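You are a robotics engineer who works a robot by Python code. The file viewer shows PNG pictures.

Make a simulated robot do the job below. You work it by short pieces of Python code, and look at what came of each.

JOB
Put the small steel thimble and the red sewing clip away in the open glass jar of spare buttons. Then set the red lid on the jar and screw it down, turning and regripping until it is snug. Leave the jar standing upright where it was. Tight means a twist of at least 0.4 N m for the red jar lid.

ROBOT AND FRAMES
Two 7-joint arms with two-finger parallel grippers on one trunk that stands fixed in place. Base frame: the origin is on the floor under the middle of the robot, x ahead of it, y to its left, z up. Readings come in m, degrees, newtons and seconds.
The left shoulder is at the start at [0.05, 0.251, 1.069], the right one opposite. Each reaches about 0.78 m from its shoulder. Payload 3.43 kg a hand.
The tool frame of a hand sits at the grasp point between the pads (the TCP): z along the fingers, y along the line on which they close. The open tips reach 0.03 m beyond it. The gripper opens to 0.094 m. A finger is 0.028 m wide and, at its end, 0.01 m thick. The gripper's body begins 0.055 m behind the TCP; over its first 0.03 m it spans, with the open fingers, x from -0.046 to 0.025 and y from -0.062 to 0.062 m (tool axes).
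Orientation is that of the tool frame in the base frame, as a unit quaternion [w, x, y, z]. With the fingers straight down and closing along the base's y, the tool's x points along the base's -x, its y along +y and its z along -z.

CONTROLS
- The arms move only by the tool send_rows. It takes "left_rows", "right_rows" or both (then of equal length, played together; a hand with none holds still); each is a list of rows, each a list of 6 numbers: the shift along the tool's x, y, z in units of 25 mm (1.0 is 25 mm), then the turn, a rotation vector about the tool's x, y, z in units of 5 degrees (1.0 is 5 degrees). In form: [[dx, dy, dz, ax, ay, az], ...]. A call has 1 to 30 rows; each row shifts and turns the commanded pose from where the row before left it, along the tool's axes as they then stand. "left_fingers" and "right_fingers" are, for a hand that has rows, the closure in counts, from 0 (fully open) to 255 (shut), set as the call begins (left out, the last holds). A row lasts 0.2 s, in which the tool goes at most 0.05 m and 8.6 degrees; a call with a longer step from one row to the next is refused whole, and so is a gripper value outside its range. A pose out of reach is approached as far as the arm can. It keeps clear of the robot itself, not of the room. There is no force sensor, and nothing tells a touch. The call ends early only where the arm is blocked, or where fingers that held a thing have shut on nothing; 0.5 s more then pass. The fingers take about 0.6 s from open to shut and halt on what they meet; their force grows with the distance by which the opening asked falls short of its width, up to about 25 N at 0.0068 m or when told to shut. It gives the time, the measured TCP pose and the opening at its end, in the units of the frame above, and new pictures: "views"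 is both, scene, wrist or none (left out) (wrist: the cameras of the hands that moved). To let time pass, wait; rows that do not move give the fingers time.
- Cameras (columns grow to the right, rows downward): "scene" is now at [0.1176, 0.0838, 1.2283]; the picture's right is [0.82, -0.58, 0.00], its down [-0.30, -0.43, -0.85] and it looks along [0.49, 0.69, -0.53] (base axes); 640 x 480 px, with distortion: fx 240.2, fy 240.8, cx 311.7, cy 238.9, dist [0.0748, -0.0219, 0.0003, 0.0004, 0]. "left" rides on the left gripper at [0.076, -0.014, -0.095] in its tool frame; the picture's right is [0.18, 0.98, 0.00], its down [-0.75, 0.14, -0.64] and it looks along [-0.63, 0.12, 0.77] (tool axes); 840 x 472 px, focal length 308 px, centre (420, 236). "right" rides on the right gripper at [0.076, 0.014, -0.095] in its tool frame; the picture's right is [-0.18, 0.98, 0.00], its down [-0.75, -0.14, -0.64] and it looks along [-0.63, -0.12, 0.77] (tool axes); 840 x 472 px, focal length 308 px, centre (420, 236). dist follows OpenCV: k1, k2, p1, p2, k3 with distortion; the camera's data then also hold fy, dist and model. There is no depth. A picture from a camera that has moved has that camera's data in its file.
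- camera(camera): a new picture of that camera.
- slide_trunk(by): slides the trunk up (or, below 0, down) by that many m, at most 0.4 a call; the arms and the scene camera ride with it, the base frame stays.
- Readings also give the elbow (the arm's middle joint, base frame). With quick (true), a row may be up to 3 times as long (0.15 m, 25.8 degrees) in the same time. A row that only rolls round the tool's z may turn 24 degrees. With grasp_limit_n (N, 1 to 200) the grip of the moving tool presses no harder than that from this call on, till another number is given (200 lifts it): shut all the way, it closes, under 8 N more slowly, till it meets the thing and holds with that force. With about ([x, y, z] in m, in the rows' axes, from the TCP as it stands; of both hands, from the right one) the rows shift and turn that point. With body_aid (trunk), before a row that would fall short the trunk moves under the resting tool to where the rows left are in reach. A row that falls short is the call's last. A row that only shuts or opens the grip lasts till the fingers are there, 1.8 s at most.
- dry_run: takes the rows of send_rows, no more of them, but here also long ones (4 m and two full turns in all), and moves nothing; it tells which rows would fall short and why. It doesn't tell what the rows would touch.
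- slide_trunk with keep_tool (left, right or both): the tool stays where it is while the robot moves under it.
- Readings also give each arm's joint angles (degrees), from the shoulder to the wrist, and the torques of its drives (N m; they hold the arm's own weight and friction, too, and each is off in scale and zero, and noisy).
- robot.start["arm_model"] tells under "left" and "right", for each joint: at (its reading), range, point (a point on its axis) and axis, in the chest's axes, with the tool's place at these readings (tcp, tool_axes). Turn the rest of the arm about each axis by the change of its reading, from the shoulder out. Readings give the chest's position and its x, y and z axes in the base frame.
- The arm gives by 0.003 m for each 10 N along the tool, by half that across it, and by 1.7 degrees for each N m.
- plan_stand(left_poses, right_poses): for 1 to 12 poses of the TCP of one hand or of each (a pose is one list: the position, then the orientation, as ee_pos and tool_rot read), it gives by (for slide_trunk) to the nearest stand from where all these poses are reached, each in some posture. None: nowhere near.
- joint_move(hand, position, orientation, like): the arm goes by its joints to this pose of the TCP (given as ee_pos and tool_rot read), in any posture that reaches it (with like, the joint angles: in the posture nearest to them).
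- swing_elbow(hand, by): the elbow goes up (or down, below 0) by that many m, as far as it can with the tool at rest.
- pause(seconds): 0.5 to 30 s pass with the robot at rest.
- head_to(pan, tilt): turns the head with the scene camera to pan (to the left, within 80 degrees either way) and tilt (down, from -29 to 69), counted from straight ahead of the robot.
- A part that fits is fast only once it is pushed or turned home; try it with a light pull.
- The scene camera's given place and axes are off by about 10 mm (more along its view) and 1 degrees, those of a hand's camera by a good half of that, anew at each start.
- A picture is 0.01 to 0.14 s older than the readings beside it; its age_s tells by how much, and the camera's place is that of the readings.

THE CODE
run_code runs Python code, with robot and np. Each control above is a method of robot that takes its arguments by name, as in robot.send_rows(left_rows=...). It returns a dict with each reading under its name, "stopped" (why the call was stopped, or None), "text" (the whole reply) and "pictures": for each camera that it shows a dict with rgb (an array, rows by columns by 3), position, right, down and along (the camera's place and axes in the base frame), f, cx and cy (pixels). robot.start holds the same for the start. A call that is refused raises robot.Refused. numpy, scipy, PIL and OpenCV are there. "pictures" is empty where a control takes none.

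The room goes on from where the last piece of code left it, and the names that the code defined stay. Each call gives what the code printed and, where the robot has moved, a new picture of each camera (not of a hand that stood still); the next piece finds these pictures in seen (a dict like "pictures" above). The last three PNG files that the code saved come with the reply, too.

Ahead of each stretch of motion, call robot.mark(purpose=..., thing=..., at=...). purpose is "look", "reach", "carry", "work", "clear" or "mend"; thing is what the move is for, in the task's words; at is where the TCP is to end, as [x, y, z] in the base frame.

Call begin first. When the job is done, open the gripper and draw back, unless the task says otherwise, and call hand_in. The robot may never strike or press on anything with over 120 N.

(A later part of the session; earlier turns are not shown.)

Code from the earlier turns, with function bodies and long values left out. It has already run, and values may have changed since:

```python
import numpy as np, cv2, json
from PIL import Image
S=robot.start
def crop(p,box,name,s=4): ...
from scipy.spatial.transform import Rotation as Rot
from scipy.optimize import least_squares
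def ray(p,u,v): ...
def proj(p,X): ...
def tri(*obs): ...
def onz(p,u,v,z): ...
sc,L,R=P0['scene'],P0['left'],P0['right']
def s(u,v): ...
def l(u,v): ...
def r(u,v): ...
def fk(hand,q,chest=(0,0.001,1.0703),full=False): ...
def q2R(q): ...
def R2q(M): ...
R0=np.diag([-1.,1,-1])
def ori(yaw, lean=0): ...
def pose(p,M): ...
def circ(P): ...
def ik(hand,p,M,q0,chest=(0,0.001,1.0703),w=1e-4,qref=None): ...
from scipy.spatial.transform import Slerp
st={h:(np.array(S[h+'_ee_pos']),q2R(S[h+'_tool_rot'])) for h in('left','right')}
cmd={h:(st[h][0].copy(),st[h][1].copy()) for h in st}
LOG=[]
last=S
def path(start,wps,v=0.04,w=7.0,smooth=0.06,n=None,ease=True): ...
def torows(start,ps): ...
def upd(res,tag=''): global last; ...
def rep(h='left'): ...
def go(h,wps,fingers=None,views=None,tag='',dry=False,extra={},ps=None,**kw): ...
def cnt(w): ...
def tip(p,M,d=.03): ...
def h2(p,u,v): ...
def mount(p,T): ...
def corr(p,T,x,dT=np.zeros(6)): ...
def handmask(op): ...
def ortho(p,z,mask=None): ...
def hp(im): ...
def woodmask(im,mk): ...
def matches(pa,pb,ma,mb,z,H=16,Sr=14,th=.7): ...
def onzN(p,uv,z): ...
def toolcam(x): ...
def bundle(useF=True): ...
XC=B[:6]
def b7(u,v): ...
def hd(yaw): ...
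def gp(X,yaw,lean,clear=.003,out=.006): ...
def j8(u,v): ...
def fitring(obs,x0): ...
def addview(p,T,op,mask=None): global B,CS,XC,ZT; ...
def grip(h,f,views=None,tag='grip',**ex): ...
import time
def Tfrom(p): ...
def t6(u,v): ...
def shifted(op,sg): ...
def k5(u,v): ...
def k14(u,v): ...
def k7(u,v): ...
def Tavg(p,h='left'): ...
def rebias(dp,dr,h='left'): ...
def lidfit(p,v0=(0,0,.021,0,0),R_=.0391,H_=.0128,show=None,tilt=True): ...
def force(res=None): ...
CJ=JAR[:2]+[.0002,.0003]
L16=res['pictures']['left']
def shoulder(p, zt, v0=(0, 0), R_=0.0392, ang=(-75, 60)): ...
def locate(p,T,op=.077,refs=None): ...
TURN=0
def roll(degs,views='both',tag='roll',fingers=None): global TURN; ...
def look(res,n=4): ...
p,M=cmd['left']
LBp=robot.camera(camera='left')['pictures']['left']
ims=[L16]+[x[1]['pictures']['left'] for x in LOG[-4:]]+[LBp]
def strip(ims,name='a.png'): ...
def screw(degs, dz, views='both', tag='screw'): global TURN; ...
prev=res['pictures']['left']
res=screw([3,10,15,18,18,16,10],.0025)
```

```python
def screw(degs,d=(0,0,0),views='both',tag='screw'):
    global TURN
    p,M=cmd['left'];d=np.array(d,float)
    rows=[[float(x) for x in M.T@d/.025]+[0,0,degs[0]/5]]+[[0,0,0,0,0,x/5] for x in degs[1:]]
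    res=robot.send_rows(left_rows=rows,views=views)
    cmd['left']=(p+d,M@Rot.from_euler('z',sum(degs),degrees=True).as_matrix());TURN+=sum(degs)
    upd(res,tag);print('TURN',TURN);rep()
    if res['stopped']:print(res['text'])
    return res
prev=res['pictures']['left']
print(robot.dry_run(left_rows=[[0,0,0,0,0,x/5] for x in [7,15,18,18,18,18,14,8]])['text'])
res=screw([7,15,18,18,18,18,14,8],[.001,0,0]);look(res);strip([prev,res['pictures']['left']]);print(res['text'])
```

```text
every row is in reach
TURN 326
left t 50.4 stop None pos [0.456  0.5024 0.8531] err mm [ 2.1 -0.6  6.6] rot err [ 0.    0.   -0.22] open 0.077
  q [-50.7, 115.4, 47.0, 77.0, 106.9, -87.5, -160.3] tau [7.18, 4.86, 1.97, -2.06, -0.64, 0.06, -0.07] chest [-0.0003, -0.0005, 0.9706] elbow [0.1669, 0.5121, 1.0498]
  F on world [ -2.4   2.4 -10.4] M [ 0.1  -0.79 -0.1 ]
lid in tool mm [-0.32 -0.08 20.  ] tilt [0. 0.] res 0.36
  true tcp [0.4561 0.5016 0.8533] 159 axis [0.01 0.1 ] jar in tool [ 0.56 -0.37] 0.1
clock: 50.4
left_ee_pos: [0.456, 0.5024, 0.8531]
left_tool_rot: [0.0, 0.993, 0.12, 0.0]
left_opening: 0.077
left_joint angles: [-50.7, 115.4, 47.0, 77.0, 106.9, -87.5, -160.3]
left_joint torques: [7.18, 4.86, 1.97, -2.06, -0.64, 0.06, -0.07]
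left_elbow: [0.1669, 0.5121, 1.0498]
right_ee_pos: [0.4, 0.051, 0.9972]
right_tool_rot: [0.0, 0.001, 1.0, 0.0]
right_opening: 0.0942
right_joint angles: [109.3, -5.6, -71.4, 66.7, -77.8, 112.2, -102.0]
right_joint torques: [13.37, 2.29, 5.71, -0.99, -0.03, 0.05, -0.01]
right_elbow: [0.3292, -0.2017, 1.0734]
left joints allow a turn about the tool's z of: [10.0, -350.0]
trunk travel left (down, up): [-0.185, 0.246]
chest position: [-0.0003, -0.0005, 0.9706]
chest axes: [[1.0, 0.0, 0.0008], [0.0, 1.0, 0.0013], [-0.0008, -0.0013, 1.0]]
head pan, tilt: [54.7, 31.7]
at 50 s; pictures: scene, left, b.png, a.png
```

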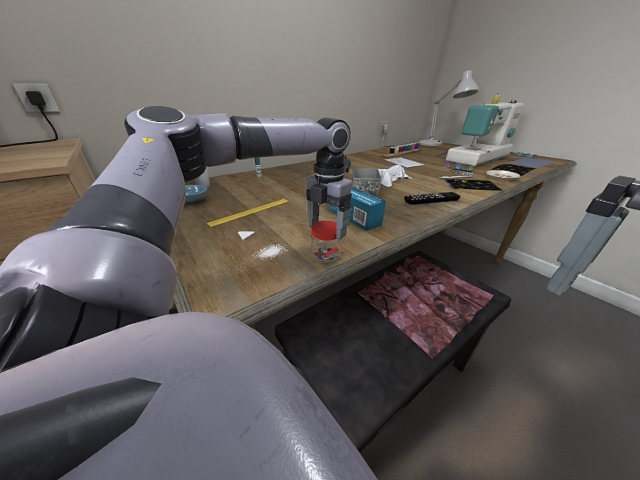

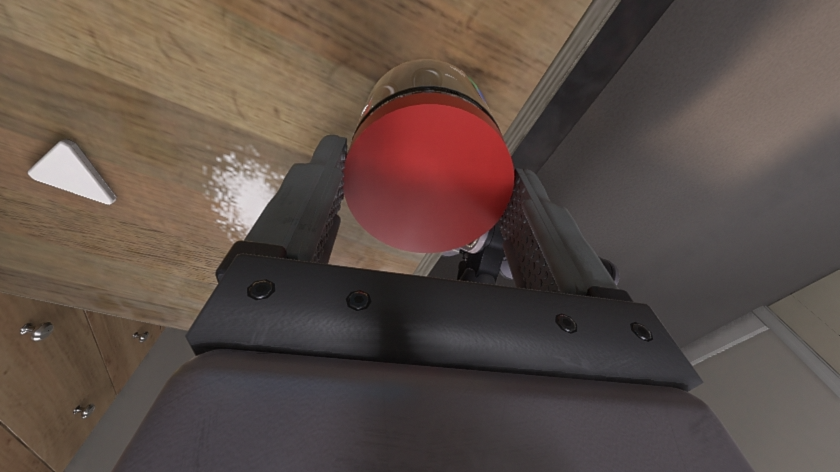

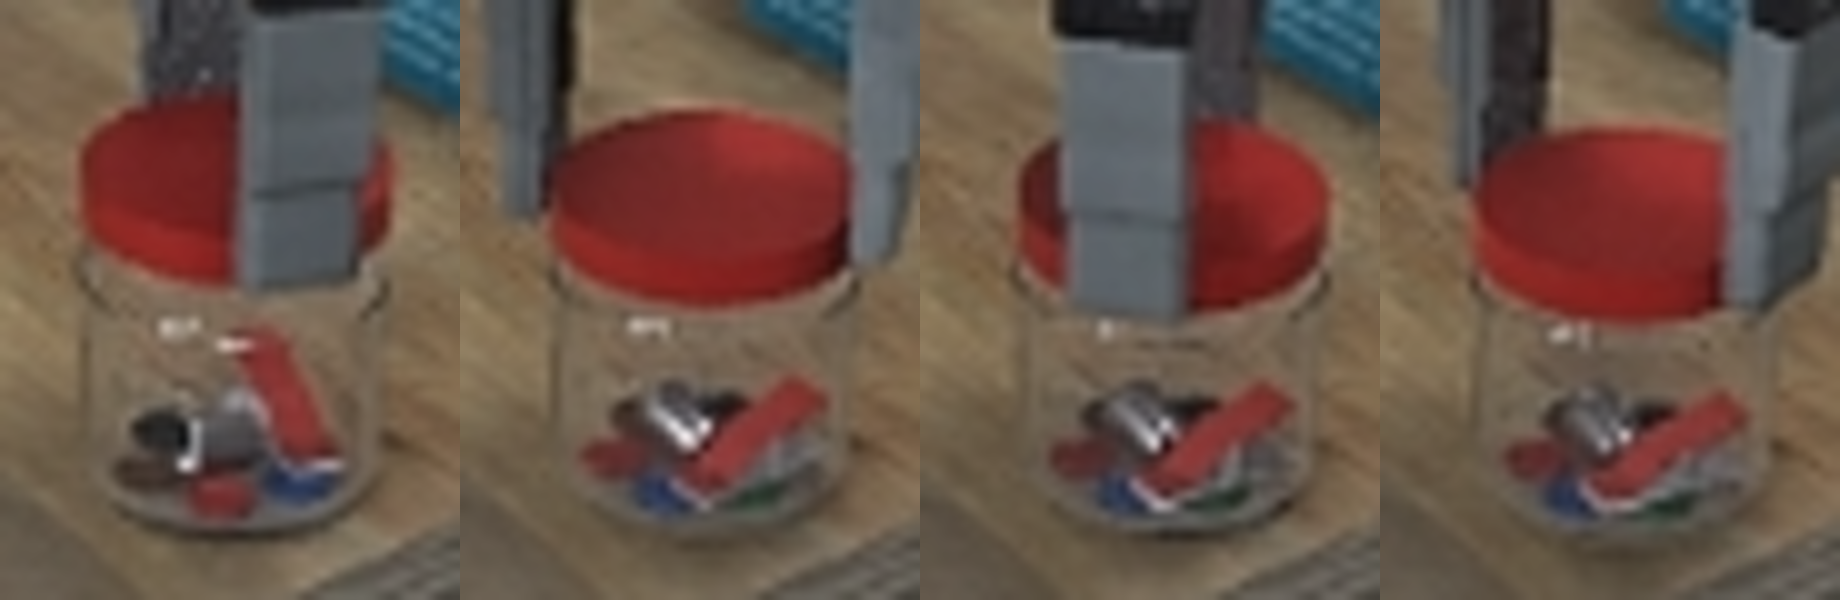

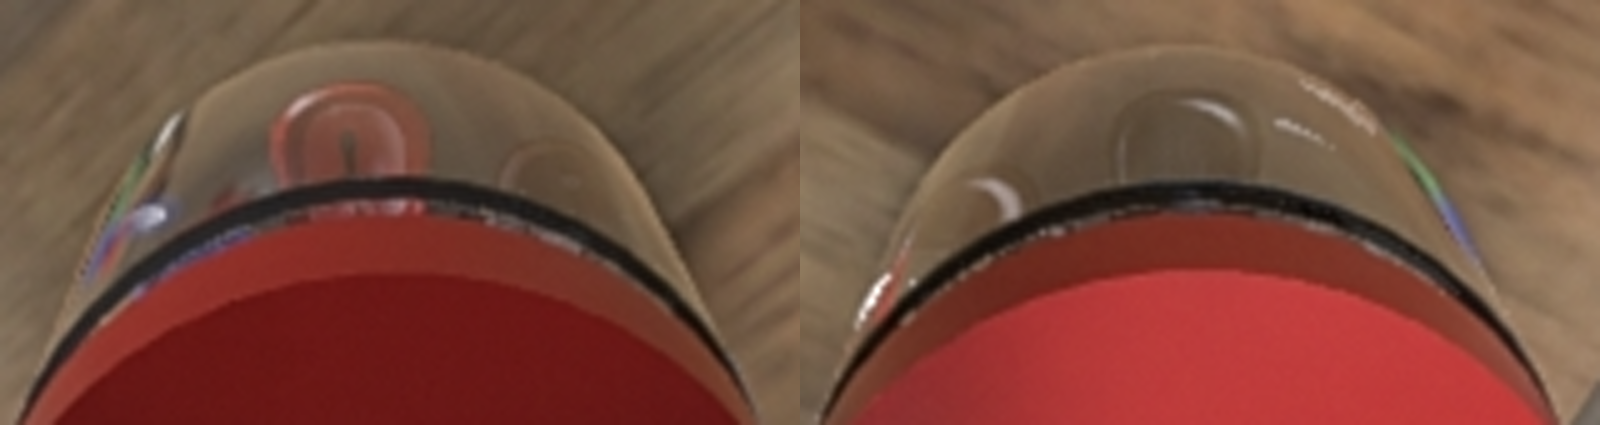

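```python
cmd['right']=(np.array([.4001,.0517,.9966]),R0.copy())
def yawof(M):return np.degrees(np.arctan2(-M[1,0],-M[0,0]))
print('left cmd yaw',yawof(cmd['left'][1]))
qr=np.array(last['right_joint angles']);ql=np.array(last['left_joint angles']);CH=np.array(last['chest position'])
for X in([.44,.24,.85],[.44,.20,.85],[.42,.16,.85],[.44,.20,.90]):
  for az in(55,70,85):
    X=np.array(X);MRt=ori(az,90);gR=X-.012*MRt[:,2];preR=gR-.085*MRt[:,2]
    ps=path(cmd['right'],[(preR,MRt),(gR,MRt)],smooth=0)
    t=robot.dry_run(right_rows=torows(cmd['right'],ps))['text']
    q=qr
    for p_,M_ in ps:q,e,a_=ik('right',p_,M_,q,CH)
    print(X,az,len(ps),t[:110],q.round(0),round(e,3))
```

```text
left cmd yaw -166.0
[0.44 0.24 0.85] 55 18 right hand would fall short: row 13, 14, 15, 16, 17 (row 13: joint 5 at its end (1 is at the shoulder); short  [  35.  -12.  -56.   89. -163.   28. -171.] 0.002
[0.44 0.24 0.85] 70 19 every row is in reach [  55.   -1.  -74.   86. -163.   14. -145.] 0.0
[0.44 0.24 0.85] 85 20 every row is in reach [  79.   -0. -100.   75. -131.  -14. -148.] 0.0
[0.44 0.2  0.85] 55 18 right hand would fall short: row 13, 14, 15, 16, 17, 18 (row 13: joint 5 at its end (1 is at the shoulder); sh [  32.   -6.  -54.   97. -163.   30. -171.] 0.001
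[0.44 0.2  0.85] 70 19 every row is in reach [  56.    6.  -75.   93. -163.   14. -142.] 0.0
[0.44 0.2  0.85] 85 20 every row is in reach [  81.    7. -102.   83. -126.  -16. -152.] 0.0
[0.42 0.16 0.85] 55 18 right hand would fall short: row 13, 14, 15, 16, 17, 18 (row 13: joint 5 at its end (1 is at the shoulder); sh [  28.    0.  -53.  108. -163.   33. -171.] 0.001
[0.42 0.16 0.85] 70 19 every row is in reach [  53.   14.  -73.  104. -163.   16. -143.] 0.0
[0.42 0.16 0.85] 85 20 every row is in reach [  79.   16.  -99.   94. -125.  -12. -157.] 0.0
[0.44 0.2  0.9 ] 55 18 right hand would fall short: row 14, 15, 16, 17, 18 (row 14: joint 5 at its end (1 is at the shoulder); short  [  36.   -9.  -51.  100. -163.   39. -171.] 0.001
[0.44 0.2  0.9 ] 70 19 every row is in reach [  65.    7.  -76.   96. -163.   18. -133.] 0.0
[0.44 0.2  0.9 ] 85 20 every row is in reach [  89.    8. -103.   86. -117.  -14. -154.] 0.0
at 50 s; pictures: scene
```

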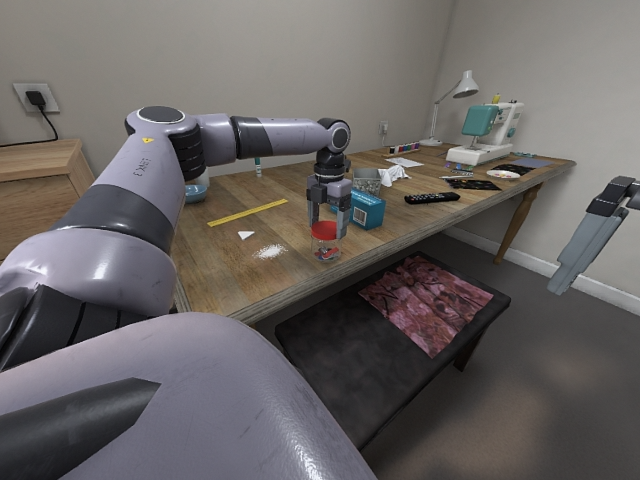

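```python
p,M=cmd['left'];prev=res['pictures']['left']
robot.mark(purpose='work',thing='red lid',at=[float(p[0]),float(p[1]),.866])
res=go('left',[(np.r_[p[0]+.001,p[1]-.0005,.866],M)],n=4,views='both',tag='pull');look(res);strip([prev,res['pictures']['left']])
```

```text
left t 51.6 stop None pos [0.456 0.505 0.866] err mm [1.1 2.5 0. ] rot err [ 0.    0.   -0.11] open 0.077
  q [-49.2, 115.8, 47.2, 76.2, 107.2, -89.3, -160.6] tau [12.95, 9.19, 5.42, -2.14, 0.02, -0.2, 0.07] chest [-0.0, 0.0003, 0.9691] elbow [0.1662, 0.5151, 1.0508]
  F on world [-2.1 -1.9  2.6] M [ 0.32 -0.41  0.04]
lid in tool mm [-0.33 -0.09 20.03] tilt [0. 0.] res 0.38
  true tcp [0.4555 0.5045 0.8657] 181 axis [ 0.1  -0.02] jar in tool [-2.01  0.51] 0.4
at 52 s; pictures: scene, left, b.png, a.png
```

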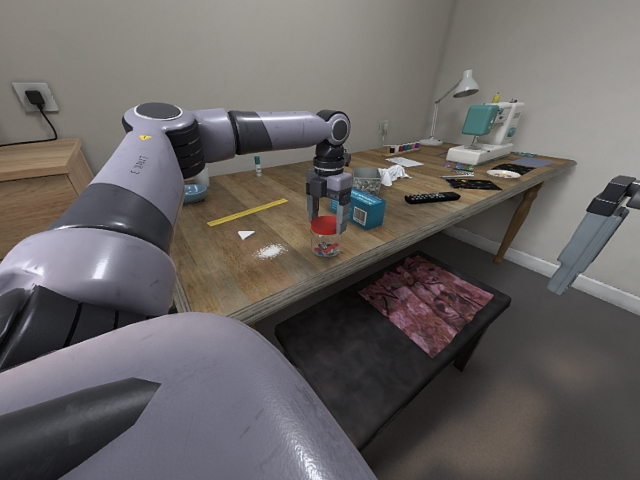

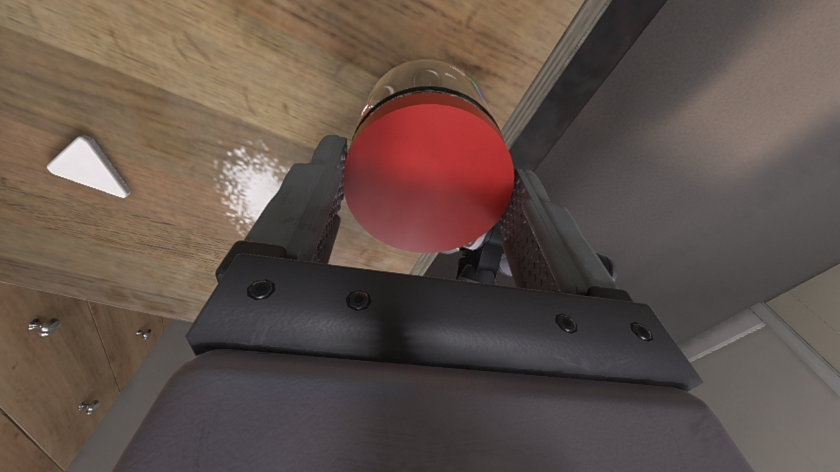

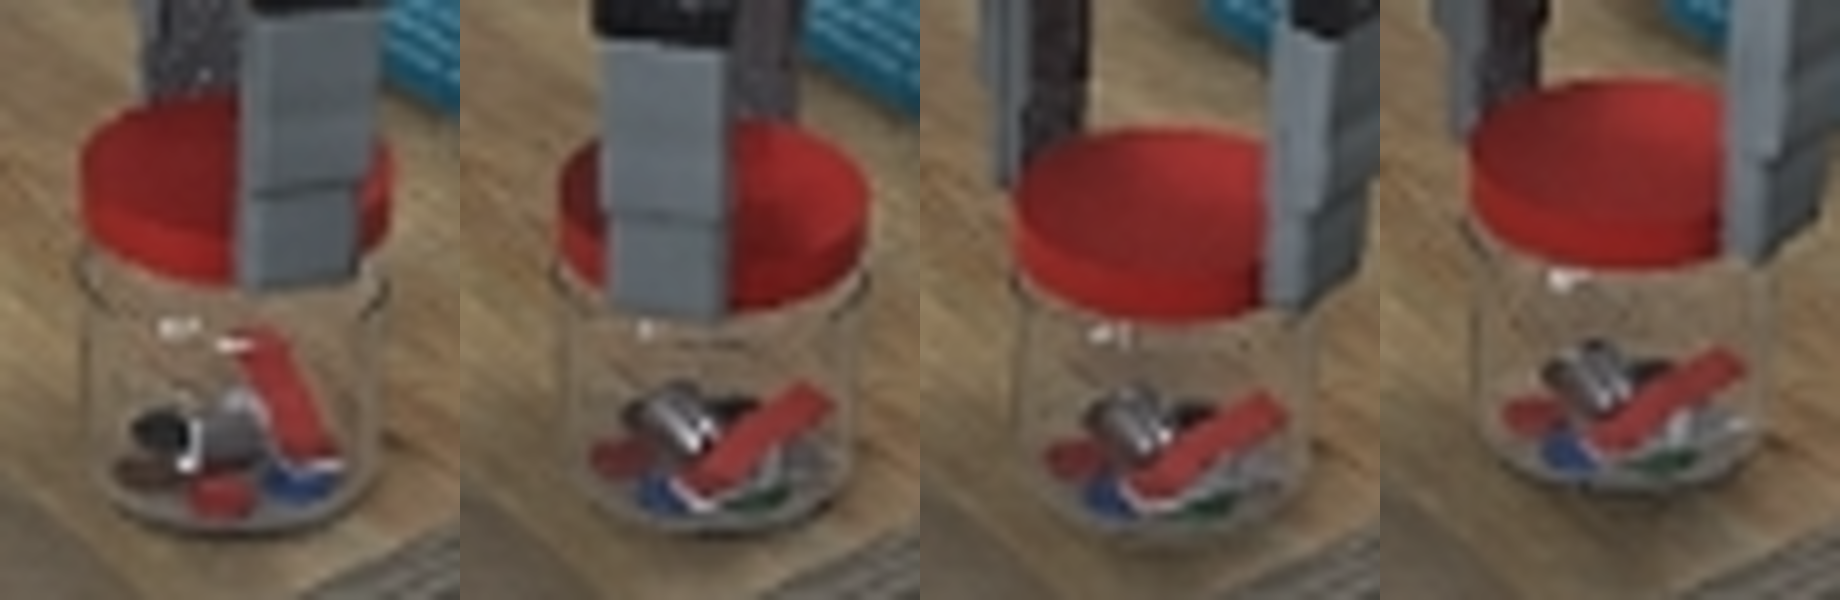

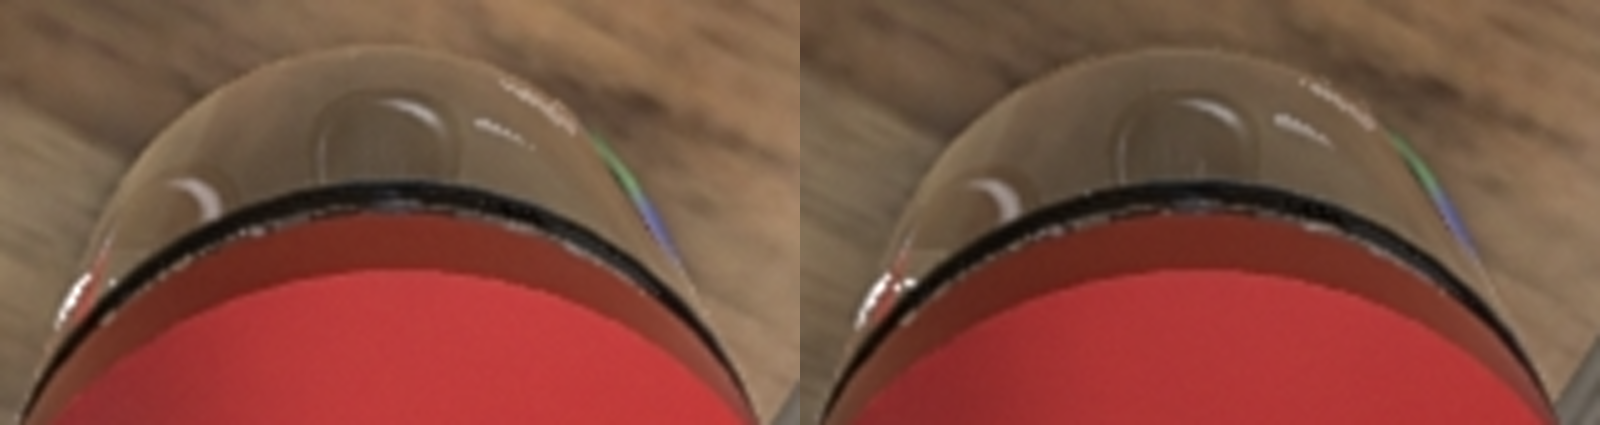

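```python
rebias([.8,1.2,0],[0,0,0])
MEET=np.array([.44,.24,.85]);AZ=88;MRt=ori(AZ,90);gR=MEET-.012*MRt[:,2];preR=gR-.08*MRt[:,2]
LM=np.r_[MEET[:2],MEET[2]+.073]
n=30;w=np.ones(n);w[0]=w[-1]=.5;sy=np.cumsum(w)/w.sum();t=np.arange(1,n+1)/n;sp=3*t**2-2*t**3
p,M=cmd['left'];y0=yawof(M);y1=y0+240
tz=np.clip(t*1.6,0,1);sz=np.sin(tz*np.pi/2)
psL=[(np.r_[p[:2]+(LM[:2]-p[:2])*a_,p[2]+(LM[2]-p[2])*c_],ori(y0+(y1-y0)*b_,0)) for a_,b_,c_ in zip(sp,sy,sz)]
slr=Slerp([0,1],Rot.from_matrix([cmd['right'][1],MRt]))
psR=[(cmd['right'][0]+(preR-cmd['right'][0])*a_,slr(min(a_,1)).as_matrix()) for a_ in sp]
rl,rr=torows(cmd['left'],psL),torows(cmd['right'],psR)
txt=robot.dry_run(left_rows=rl,right_rows=rr)['text'];print(txt)
print(robot.dry_run(right_rows=torows(cmd['right'],psR[1::2]+[(gR,MRt)]))['text'])
if txt.startswith('every'):
    robot.mark(purpose='carry',thing='glass jar',at=[float(x) for x in LM])
    res=robot.send_rows(left_rows=rl,right_rows=rr,views='both');cmd['left']=psL[-1];cmd['right']=psR[-1];upd(res,'meet');rep();rep('right');print(res['text'])
    lidfit(res['pictures']['left'],tilt=False);crop(res['pictures']['scene'],(330,200,560,420),'a.png',5)
```

```text
every row is in reach
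every row is in reach
left t 58.1 stop None pos [0.4404 0.2408 0.9241] err mm [0.4 0.8 1.1] rot err [ 0.09  0.07 -0.26] open 0.077
  q [-43.3, 140.3, 53.0, 97.7, 123.5, -83.5, 118.2] tau [14.12, 4.08, 4.67, -3.26, 0.09, -0.22, 0.02] chest [-0.0, 0.0003, 0.9691] elbow [0.2215, 0.4289, 1.1371]
right t 58.1 stop None pos [0.4349 0.1483 0.8509] err mm [-1.9  0.2  0.9] rot err [ 0.    0.   -0.06] open 0.0942
  q [86.8, 13.0, -108.8, 87.7, -125.2, -22.9, -149.3] tau [14.05, 0.16, 7.63, 0.23, 0.26, -0.77, -0.07] chest [-0.0, 0.0003, 0.9691] elbow [0.3431, -0.3011, 0.9454]
clock: 58.1
left_ee_pos: [0.4404, 0.2408, 0.9241]
left_tool_rot: [0.0, -0.6, 0.8, 0.001]
left_opening: 0.077
left_joint angles: [-43.3, 140.3, 53.0, 97.7, 123.5, -83.5, 118.2]
left_joint torques: [14.12, 4.08, 4.67, -3.26, 0.09, -0.22, 0.02]
left_elbow: [0.2215, 0.4289, 1.1371]
right_ee_pos: [0.4349, 0.1483, 0.8509]
right_tool_rot: [0.509, -0.491, 0.509, 0.491]
right_opening: 0.0942
right_joint angles: [86.8, 13.0, -108.8, 87.7, -125.2, -22.9, -149.3]
right_joint torques: [14.05, 0.16, 7.63, 0.23, 0.26, -0.77, -0.07]
right_elbow: [0.3431, -0.3011, 0.9454]
left joints allow a turn about the tool's z of: [290.0, -60.0]
right joints allow a turn about the tool's z of: [330.0, -50.0]
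trunk travel left (down, up): [-0.185, 0.246]
chest position: [-0.0, 0.0003, 0.9691]
chest axes: [[1.0, 0.0, -0.0001], [0.0, 1.0, -0.0001], [0.0001, 0.0001, 1.0]]
head pan, tilt: [54.7, 31.7]
lid in tool mm [-0.14 -0.45 18.93] tilt [0. 0.] res 0.58
at 58 s; pictures: scene, right, left, a.png
```

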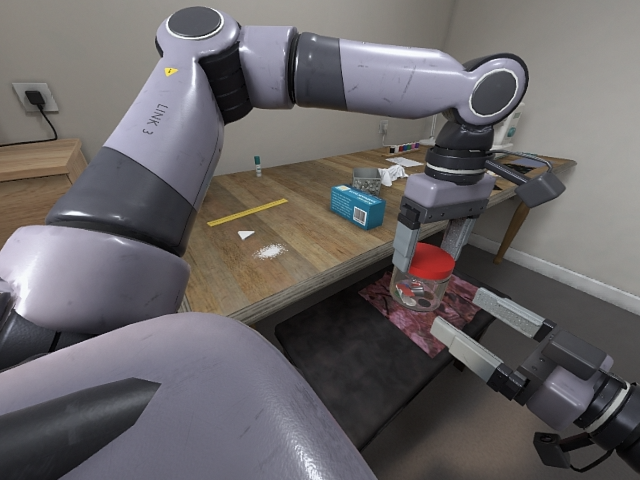

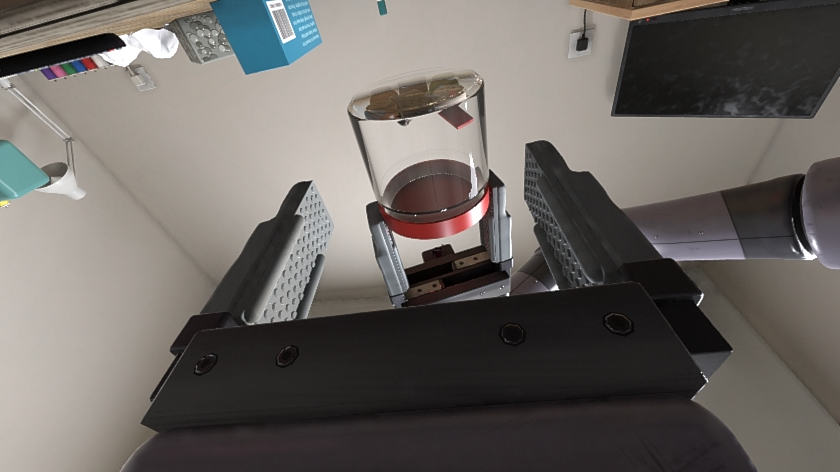

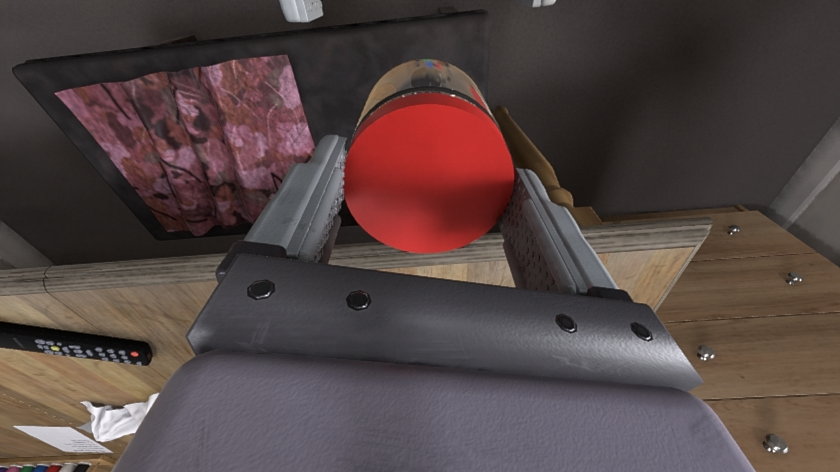

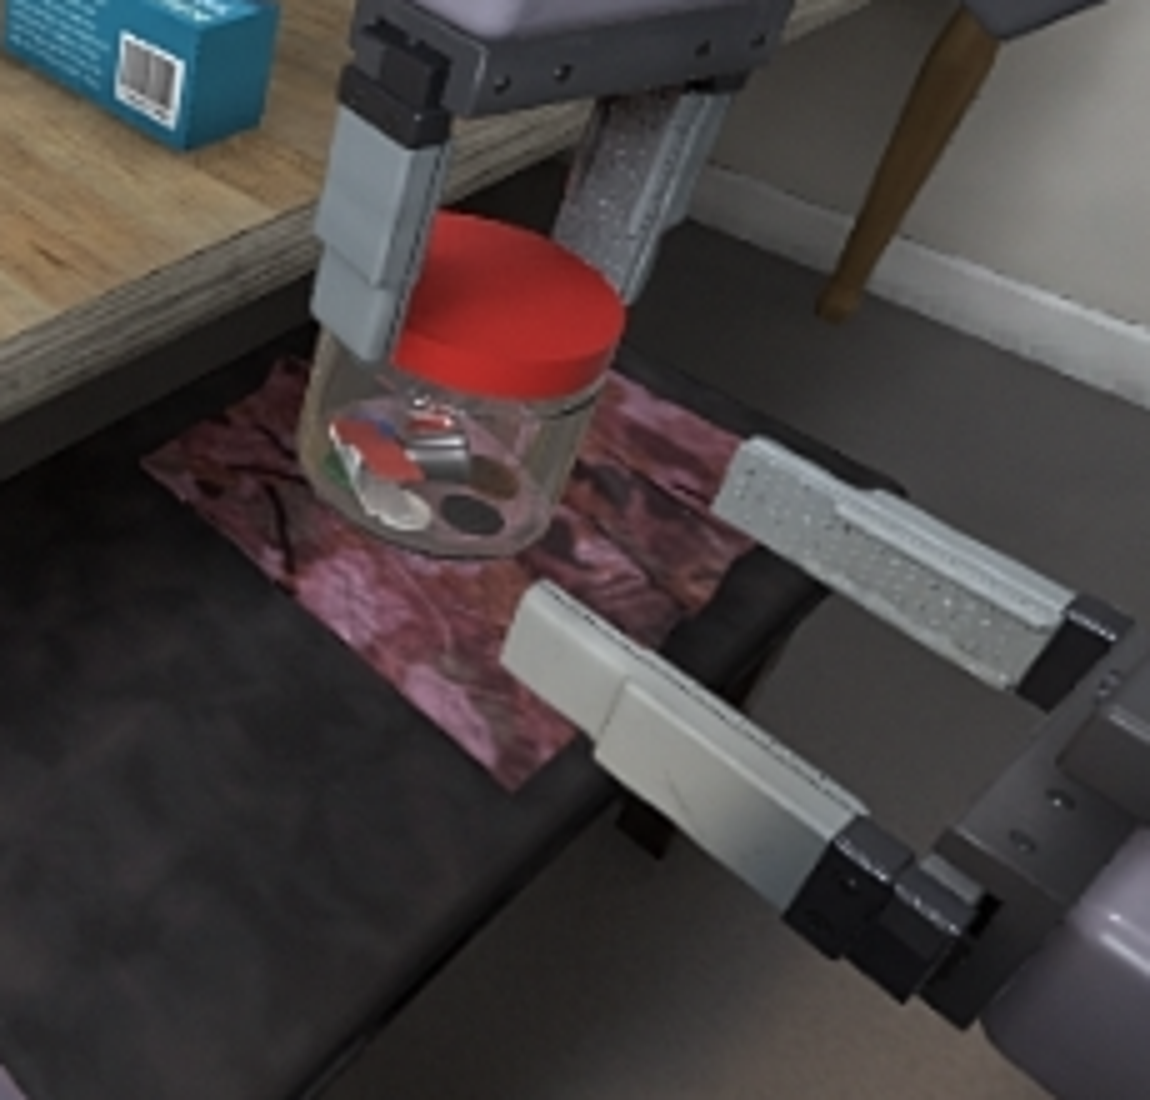

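```python
Lm=res['pictures']['left'];Tm=Tavg(Lm);cm=corr(Lm,Tm,XC);p,M=st['right']
for sy_ in(1,-1):print(sy_,proj(cm,[p+M@[x,sy_*.0486,.0305] for x in(-.0137,.0137)]).round(1))
crop(Lm,(260,0,580,60),'a.png',5)
print(Tm[0])
JC=np.r_[Tm[0][:2],MEET[2]];gR=JC-.012*MRt[:,2]+[.0008,0,0]
robot.mark(purpose='reach',thing='glass jar',at=[float(x) for x in gR])
res=go('right',[(gR,MRt)],v=.018,views='both',tag='Rat')
crop(res['pictures']['scene'],(370,220,520,380),'b.png',7);Rp=res['pictures']['right'];crop(Rp,(260,70,600,330),'c.png',4)
```

```text
1 [[538.5   6.3]
 [521.4   1.4]]
-1 [[308.6  21.9]
 [323.2  15. ]]
[0.4398 0.2412 0.9234]
right t 59.7 stop None pos [0.4377 0.2291 0.8489] err mm [-2.5 -0.1 -1.1] rot err [-0.06  0.06 -0.24] open 0.0942
  q [84.7, -2.0, -107.2, 73.1, -124.9, -21.2, -147.1] tau [14.25, -0.77, 7.53, -0.02, 0.22, -0.78, -0.05] chest [-0.0, 0.0002, 0.9691] elbow [0.3456, -0.222, 0.9376]
at 60 s; pictures: scene, right, a.png, b.png, c.png
```

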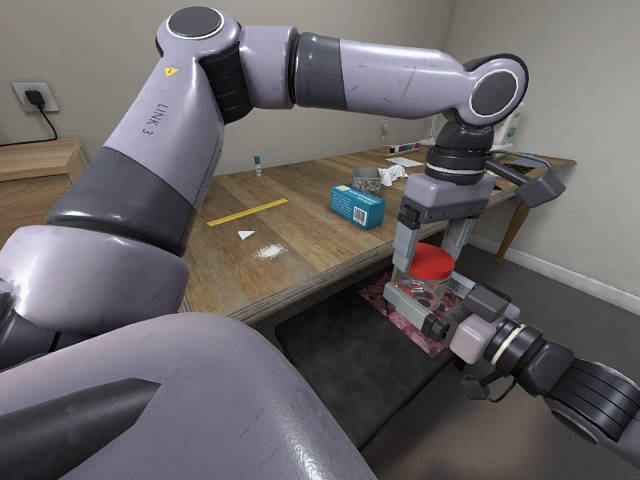

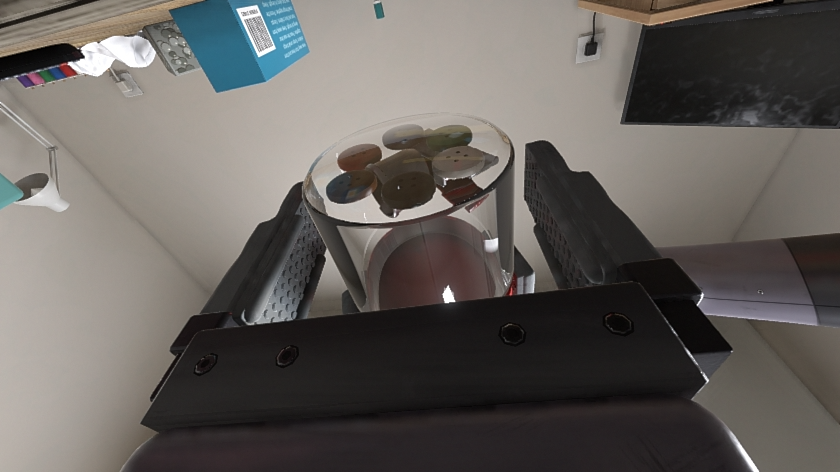

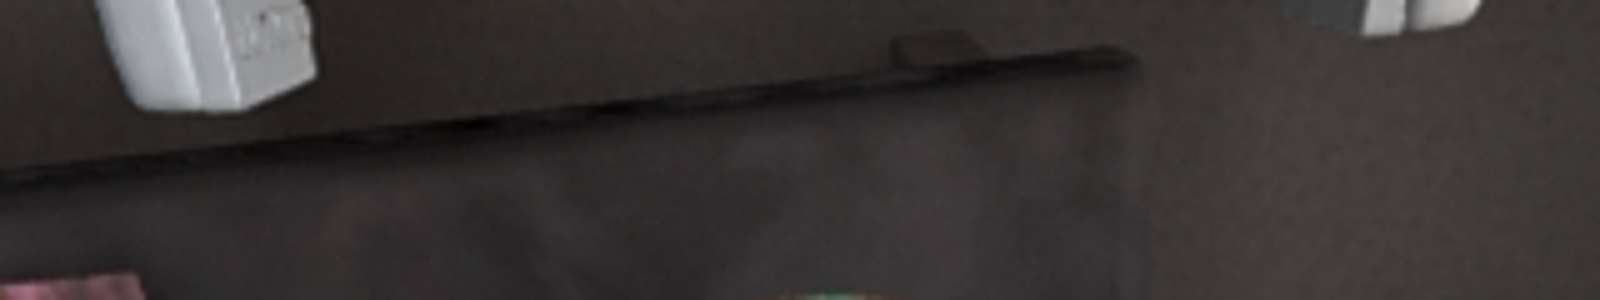

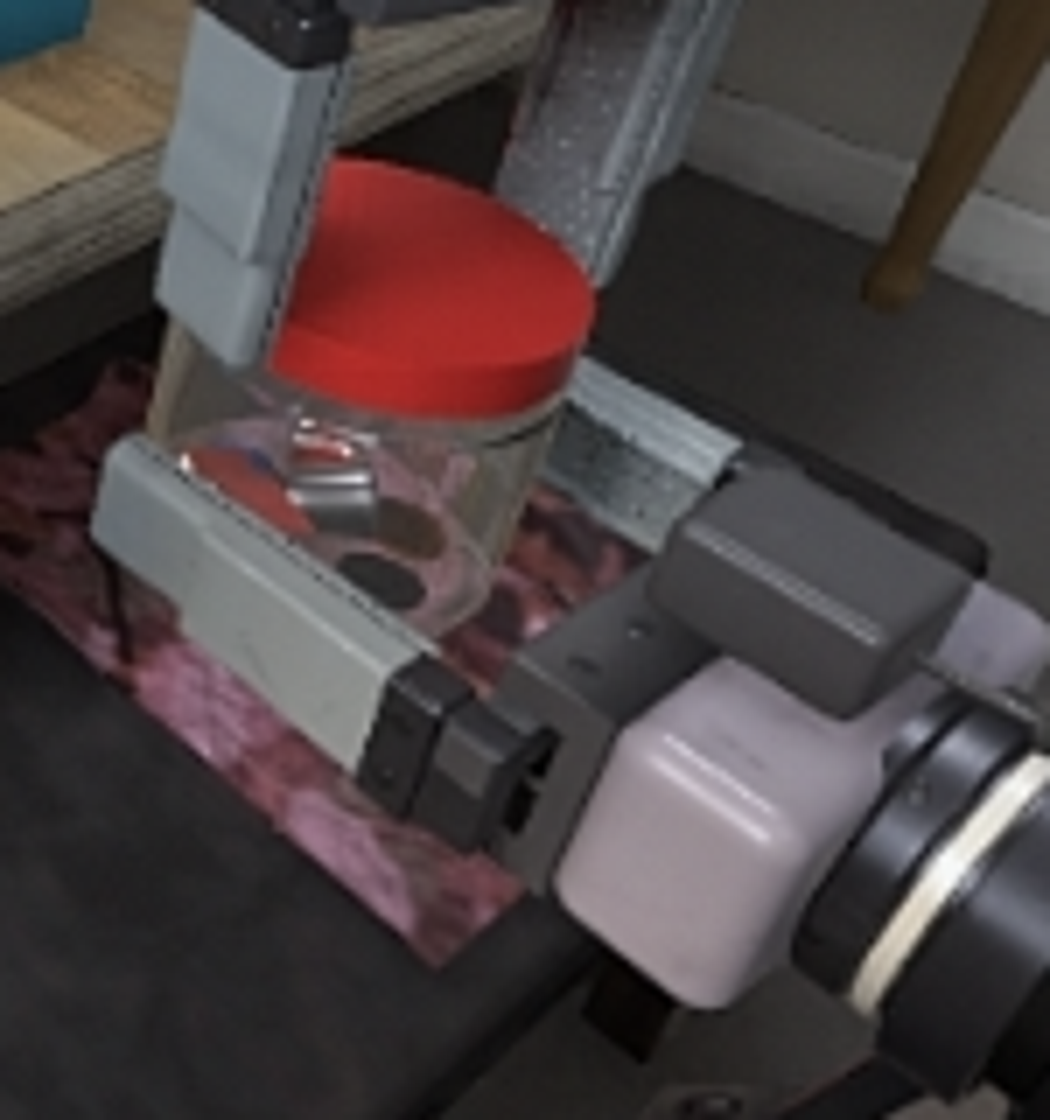

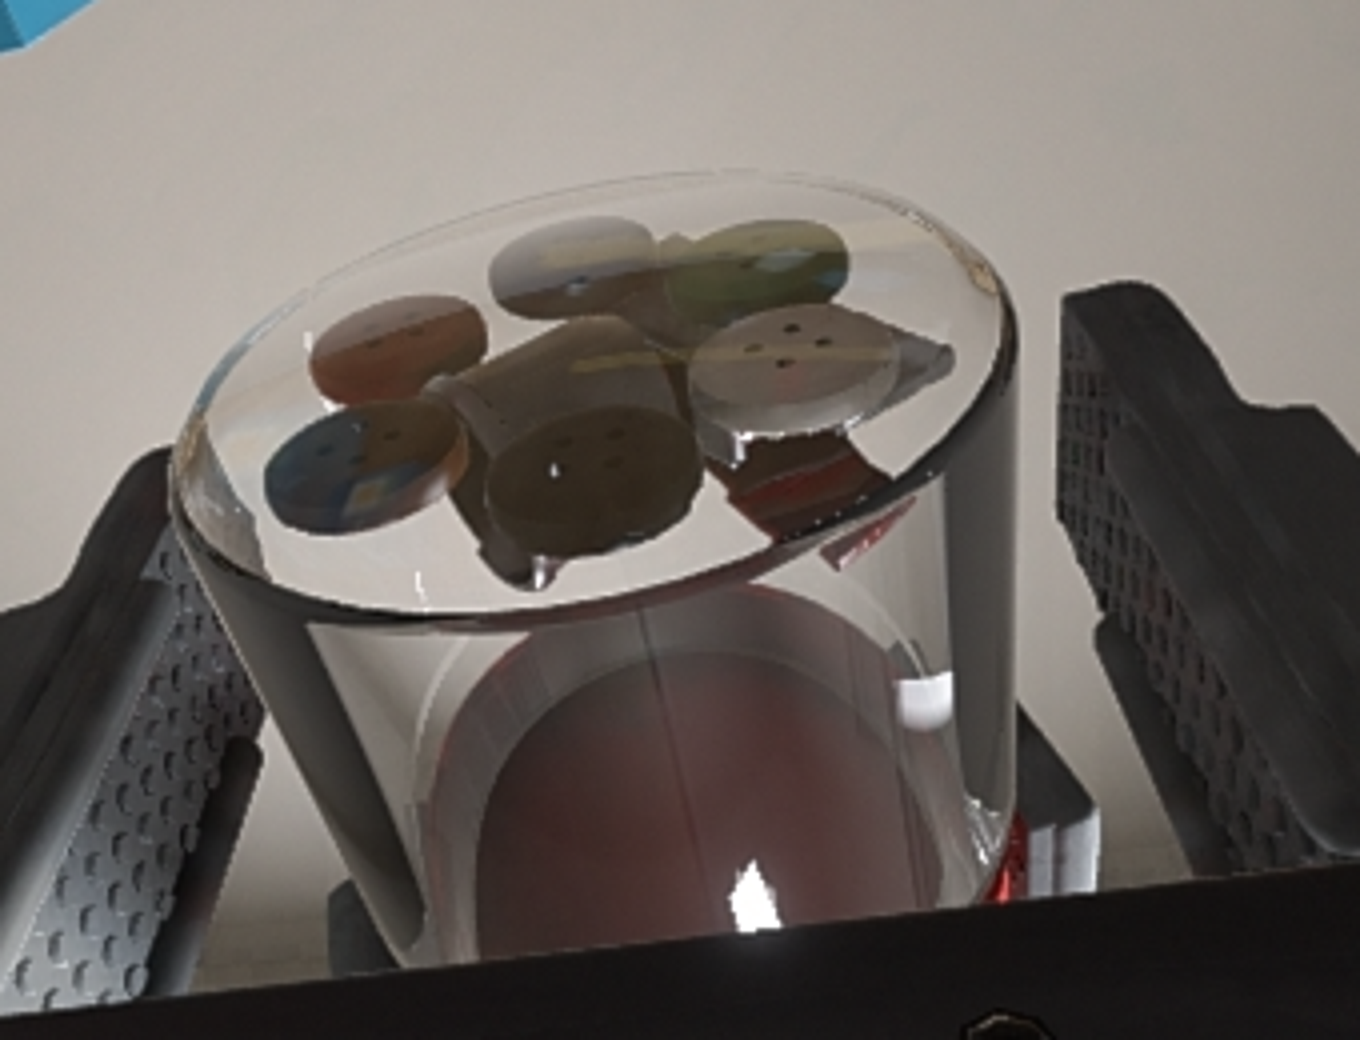

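```python
Lm2=robot.camera(camera='left')['pictures']['left'];cm=corr(Lm2,Tfrom(Lm2),XC);p,M=st['right']
print(st['left'][0],Tfrom(Lm2)[0])
TR0=(np.array(S['right_ee_pos']),q2R(S['right_tool_rot']));mr=mount(R,TR0)
def TfromR(p):
    C=np.stack([p['right'],p['down'],p['along']],1);Rt=Rot.from_matrix(C@mr[1].T).as_matrix();return (p['position']-Rt@mr[0],Rt)
print('right from cam',TfromR(Rp)[0])
# right camera in its tool frame, set by the fingertip corners
FR=[(1,-1,312.5,181),(-1,-1,333,225),(1,1,525.5,144),(-1,1,524.5,198)]
def rcam(x):
    C=Rot.from_rotvec(x[3:6]).as_matrix()@mr[1];return dict(position=mr[0]+x[:3],right=C[:,0],down=C[:,1],along=C[:,2],f=307.9,cx=420,cy=236)
r_=least_squares(lambda x:np.r_[np.concatenate([(proj(rcam(x),[a*.0137,b*.0486,.0305])[0]-[u-.5,v-.5])/.7 for a,b,u,v in FR]),x[:3]/.004,x[3:]/.008],np.zeros(6),x_scale=.001);print(r_.x,r_.fun.round(1))
rc=rcam(r_.x)
for a_ in[((185,548),(395,945),-1),((1019,400),(1016,800),1)]:
    for u,v in a_[:2]:
        o,d=ray(rc,260+u/4-.5,70+v/4-.5);dd=d[1:]/np.linalg.norm(d[1:]);print('side y at z=.012:',round((o[1]+dd[0]/dd[1]*(.012-o[2])-a_[2]*.0392/dd[1])*1000,1))
crop(Lm2,(240,0,620,240),'a.png',4)
```

```text
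[0.4405 0.2408 0.9238] [0.4395 0.2416 0.9224]
right from cam [0.4409 0.2297 0.848 ]
[-0.0013 -0.0022 -0.0013  0.0061 -0.0014 -0.0012] [-0.4 -0.9  0.6  1.4  0.5  0.3 -0.8 -0.7 -0.3 -0.5 -0.3  0.8 -0.2 -0.1]
side y at z=.012: -2.0
side y at z=.012: -1.2
side y at z=.012: -0.5
side y at z=.012: -0.3
at 60 s; pictures: a.png
```

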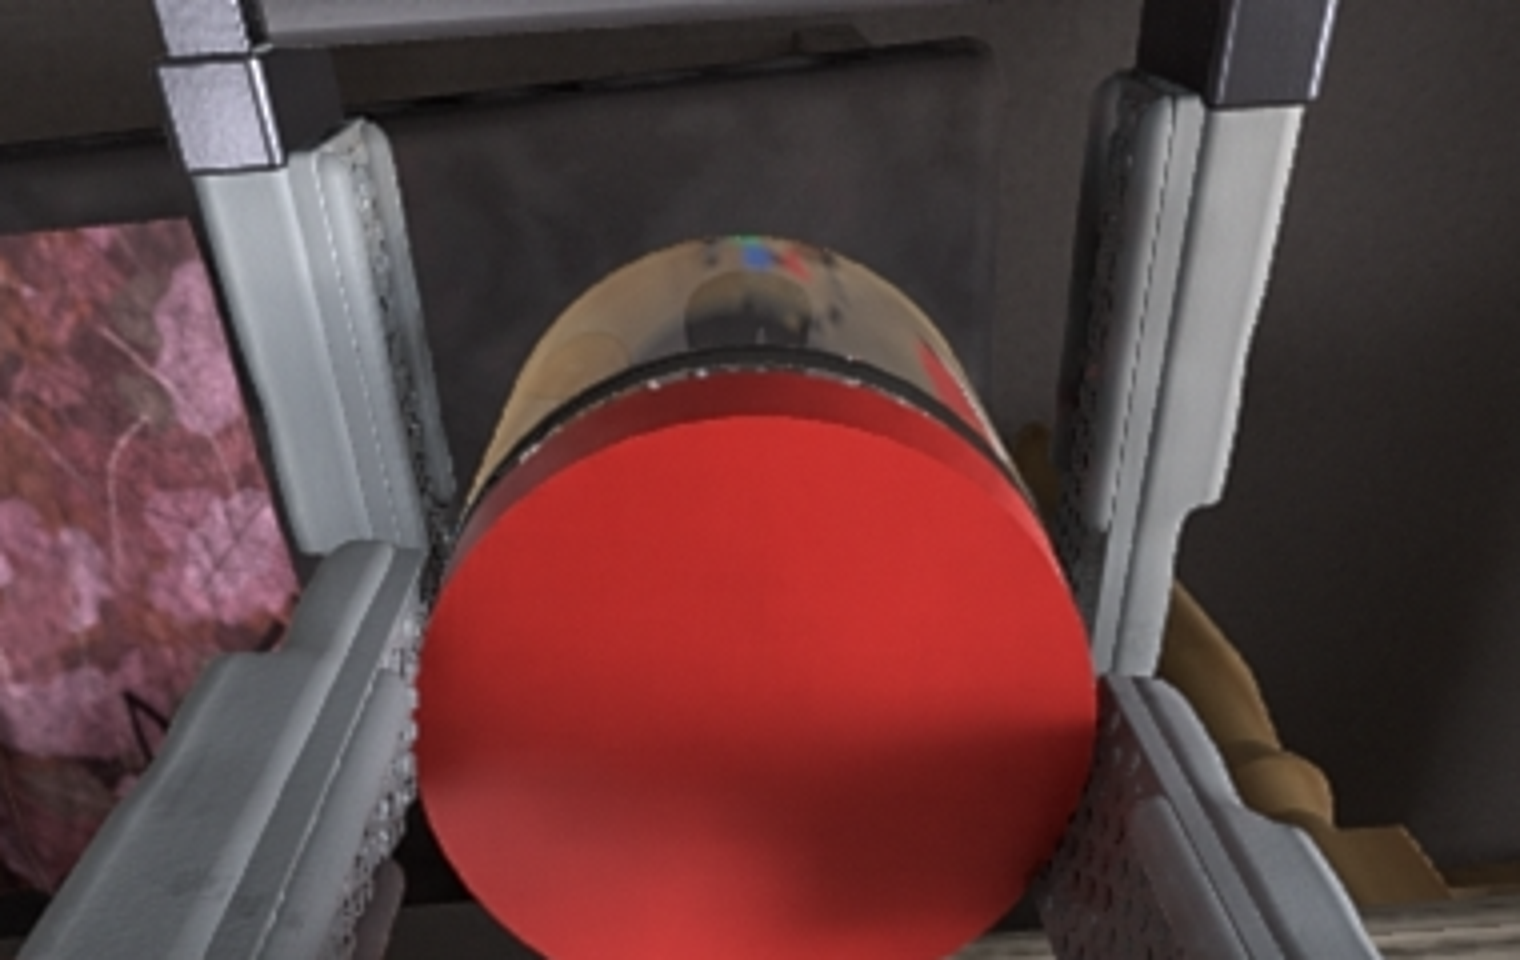

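```python
res=grip('right',255,'both');rep()
assert .072<res['right_opening']<.082
TAUR0=np.array(res['right_joint torques']);TAUL0=np.array(res['left_joint torques']);RP0=res['pictures']['right'];SP0=res['pictures']['scene'];LP0=res['pictures']['left'] if 'left' in res['pictures'] else None
robot.mark(purpose='work',thing='red lid',at=[float(x) for x in cmd['left'][0]-[0,0,.002]])
TURN=0
def screw(degs,d=(0,0,0),views='both',tag='screw',**ex):
    global TURN
    p,M=cmd['left'];d=np.array(d,float)
    rows=[[float(x) for x in M.T@d/.025]+[0,0,degs[0]/5]]+[[0,0,0,0,0,x/5] for x in degs[1:]]
    res=robot.send_rows(left_rows=rows,views=views,**ex)
    cmd['left']=(p+d,M@Rot.from_euler('z',sum(degs),degrees=True).as_matrix());TURN+=sum(degs)
    upd(res,tag);print('TURN',TURN);rep();rep('right')
    if res['stopped']:print(res['text'])
    return res
res=screw([7,13,13,7],[0,0,-.0004],grasp_limit_n=15)
RP=robot.camera(camera='right')['pictures']['right']
Image.fromarray(np.hstack([cv2.resize(x['rgb'][90:320,280:560],None,fx=3,fy=3,interpolation=cv2.INTER_CUBIC) for x in(RP0,RP)])).save('a.png')
crop(res['pictures']['scene'],(370,220,520,380),'b.png',6)
```

```text
right t 60.7 stop None pos [0.4382 0.2289 0.8486] err mm [-2.  -0.3 -1.4] rot err [-0.17  0.29 -0.35] open 0.0793
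  q [84.5, -2.0, -107.0, 73.2, -124.7, -21.0, -147.2] tau [13.69, -2.01, 7.31, 0.87, 0.1, -1.0, -0.08] chest [-0.0, 0.0003, 0.9691] elbow [0.347, -0.2236, 0.9373]
left t 60.7 stop None pos [0.44   0.2409 0.9238] err mm [0.  0.9 0.8] rot err [ 0.21  0.3  -0.1 ] open 0.077
  q [-43.3, 140.4, 52.9, 97.6, 123.7, -83.7, 118.1] tau [13.51, 4.3, 4.83, -3.62, -0.35, 0.4, 0.08] chest [-0.0, 0.0003, 0.9691] elbow [0.2215, 0.4289, 1.1371]
TURN 40
left t 61.9 stop None pos [0.4389 0.2401 0.923 ] err mm [-1.1  0.1  0.4] rot err [0.19 0.18 1.38] open 0.0767
  q [-47.2, 138.3, 58.6, 97.7, 120.4, -86.6, 81.5] tau [12.78, 4.21, 5.06, -2.43, -0.28, 0.32, -0.47] chest [-0.0001, 0.0002, 0.9686] elbow [0.2286, 0.4366, 1.1211]
right t 61.9 stop None pos [0.4393 0.2297 0.8474] err mm [-0.9  0.5 -2.6] rot err [ 0.06  0.06 -1.27] open 0.0793
  q [83.4, -1.5, -105.7, 73.8, -124.4, -19.5, -149.2] tau [14.78, -2.21, 8.36, 1.74, -0.1, -1.65, -0.2] chest [-0.0001, 0.0002, 0.9686] elbow [0.3468, -0.2231, 0.9286]
at 62 s; pictures: scene, right, left, a.png, b.png
```

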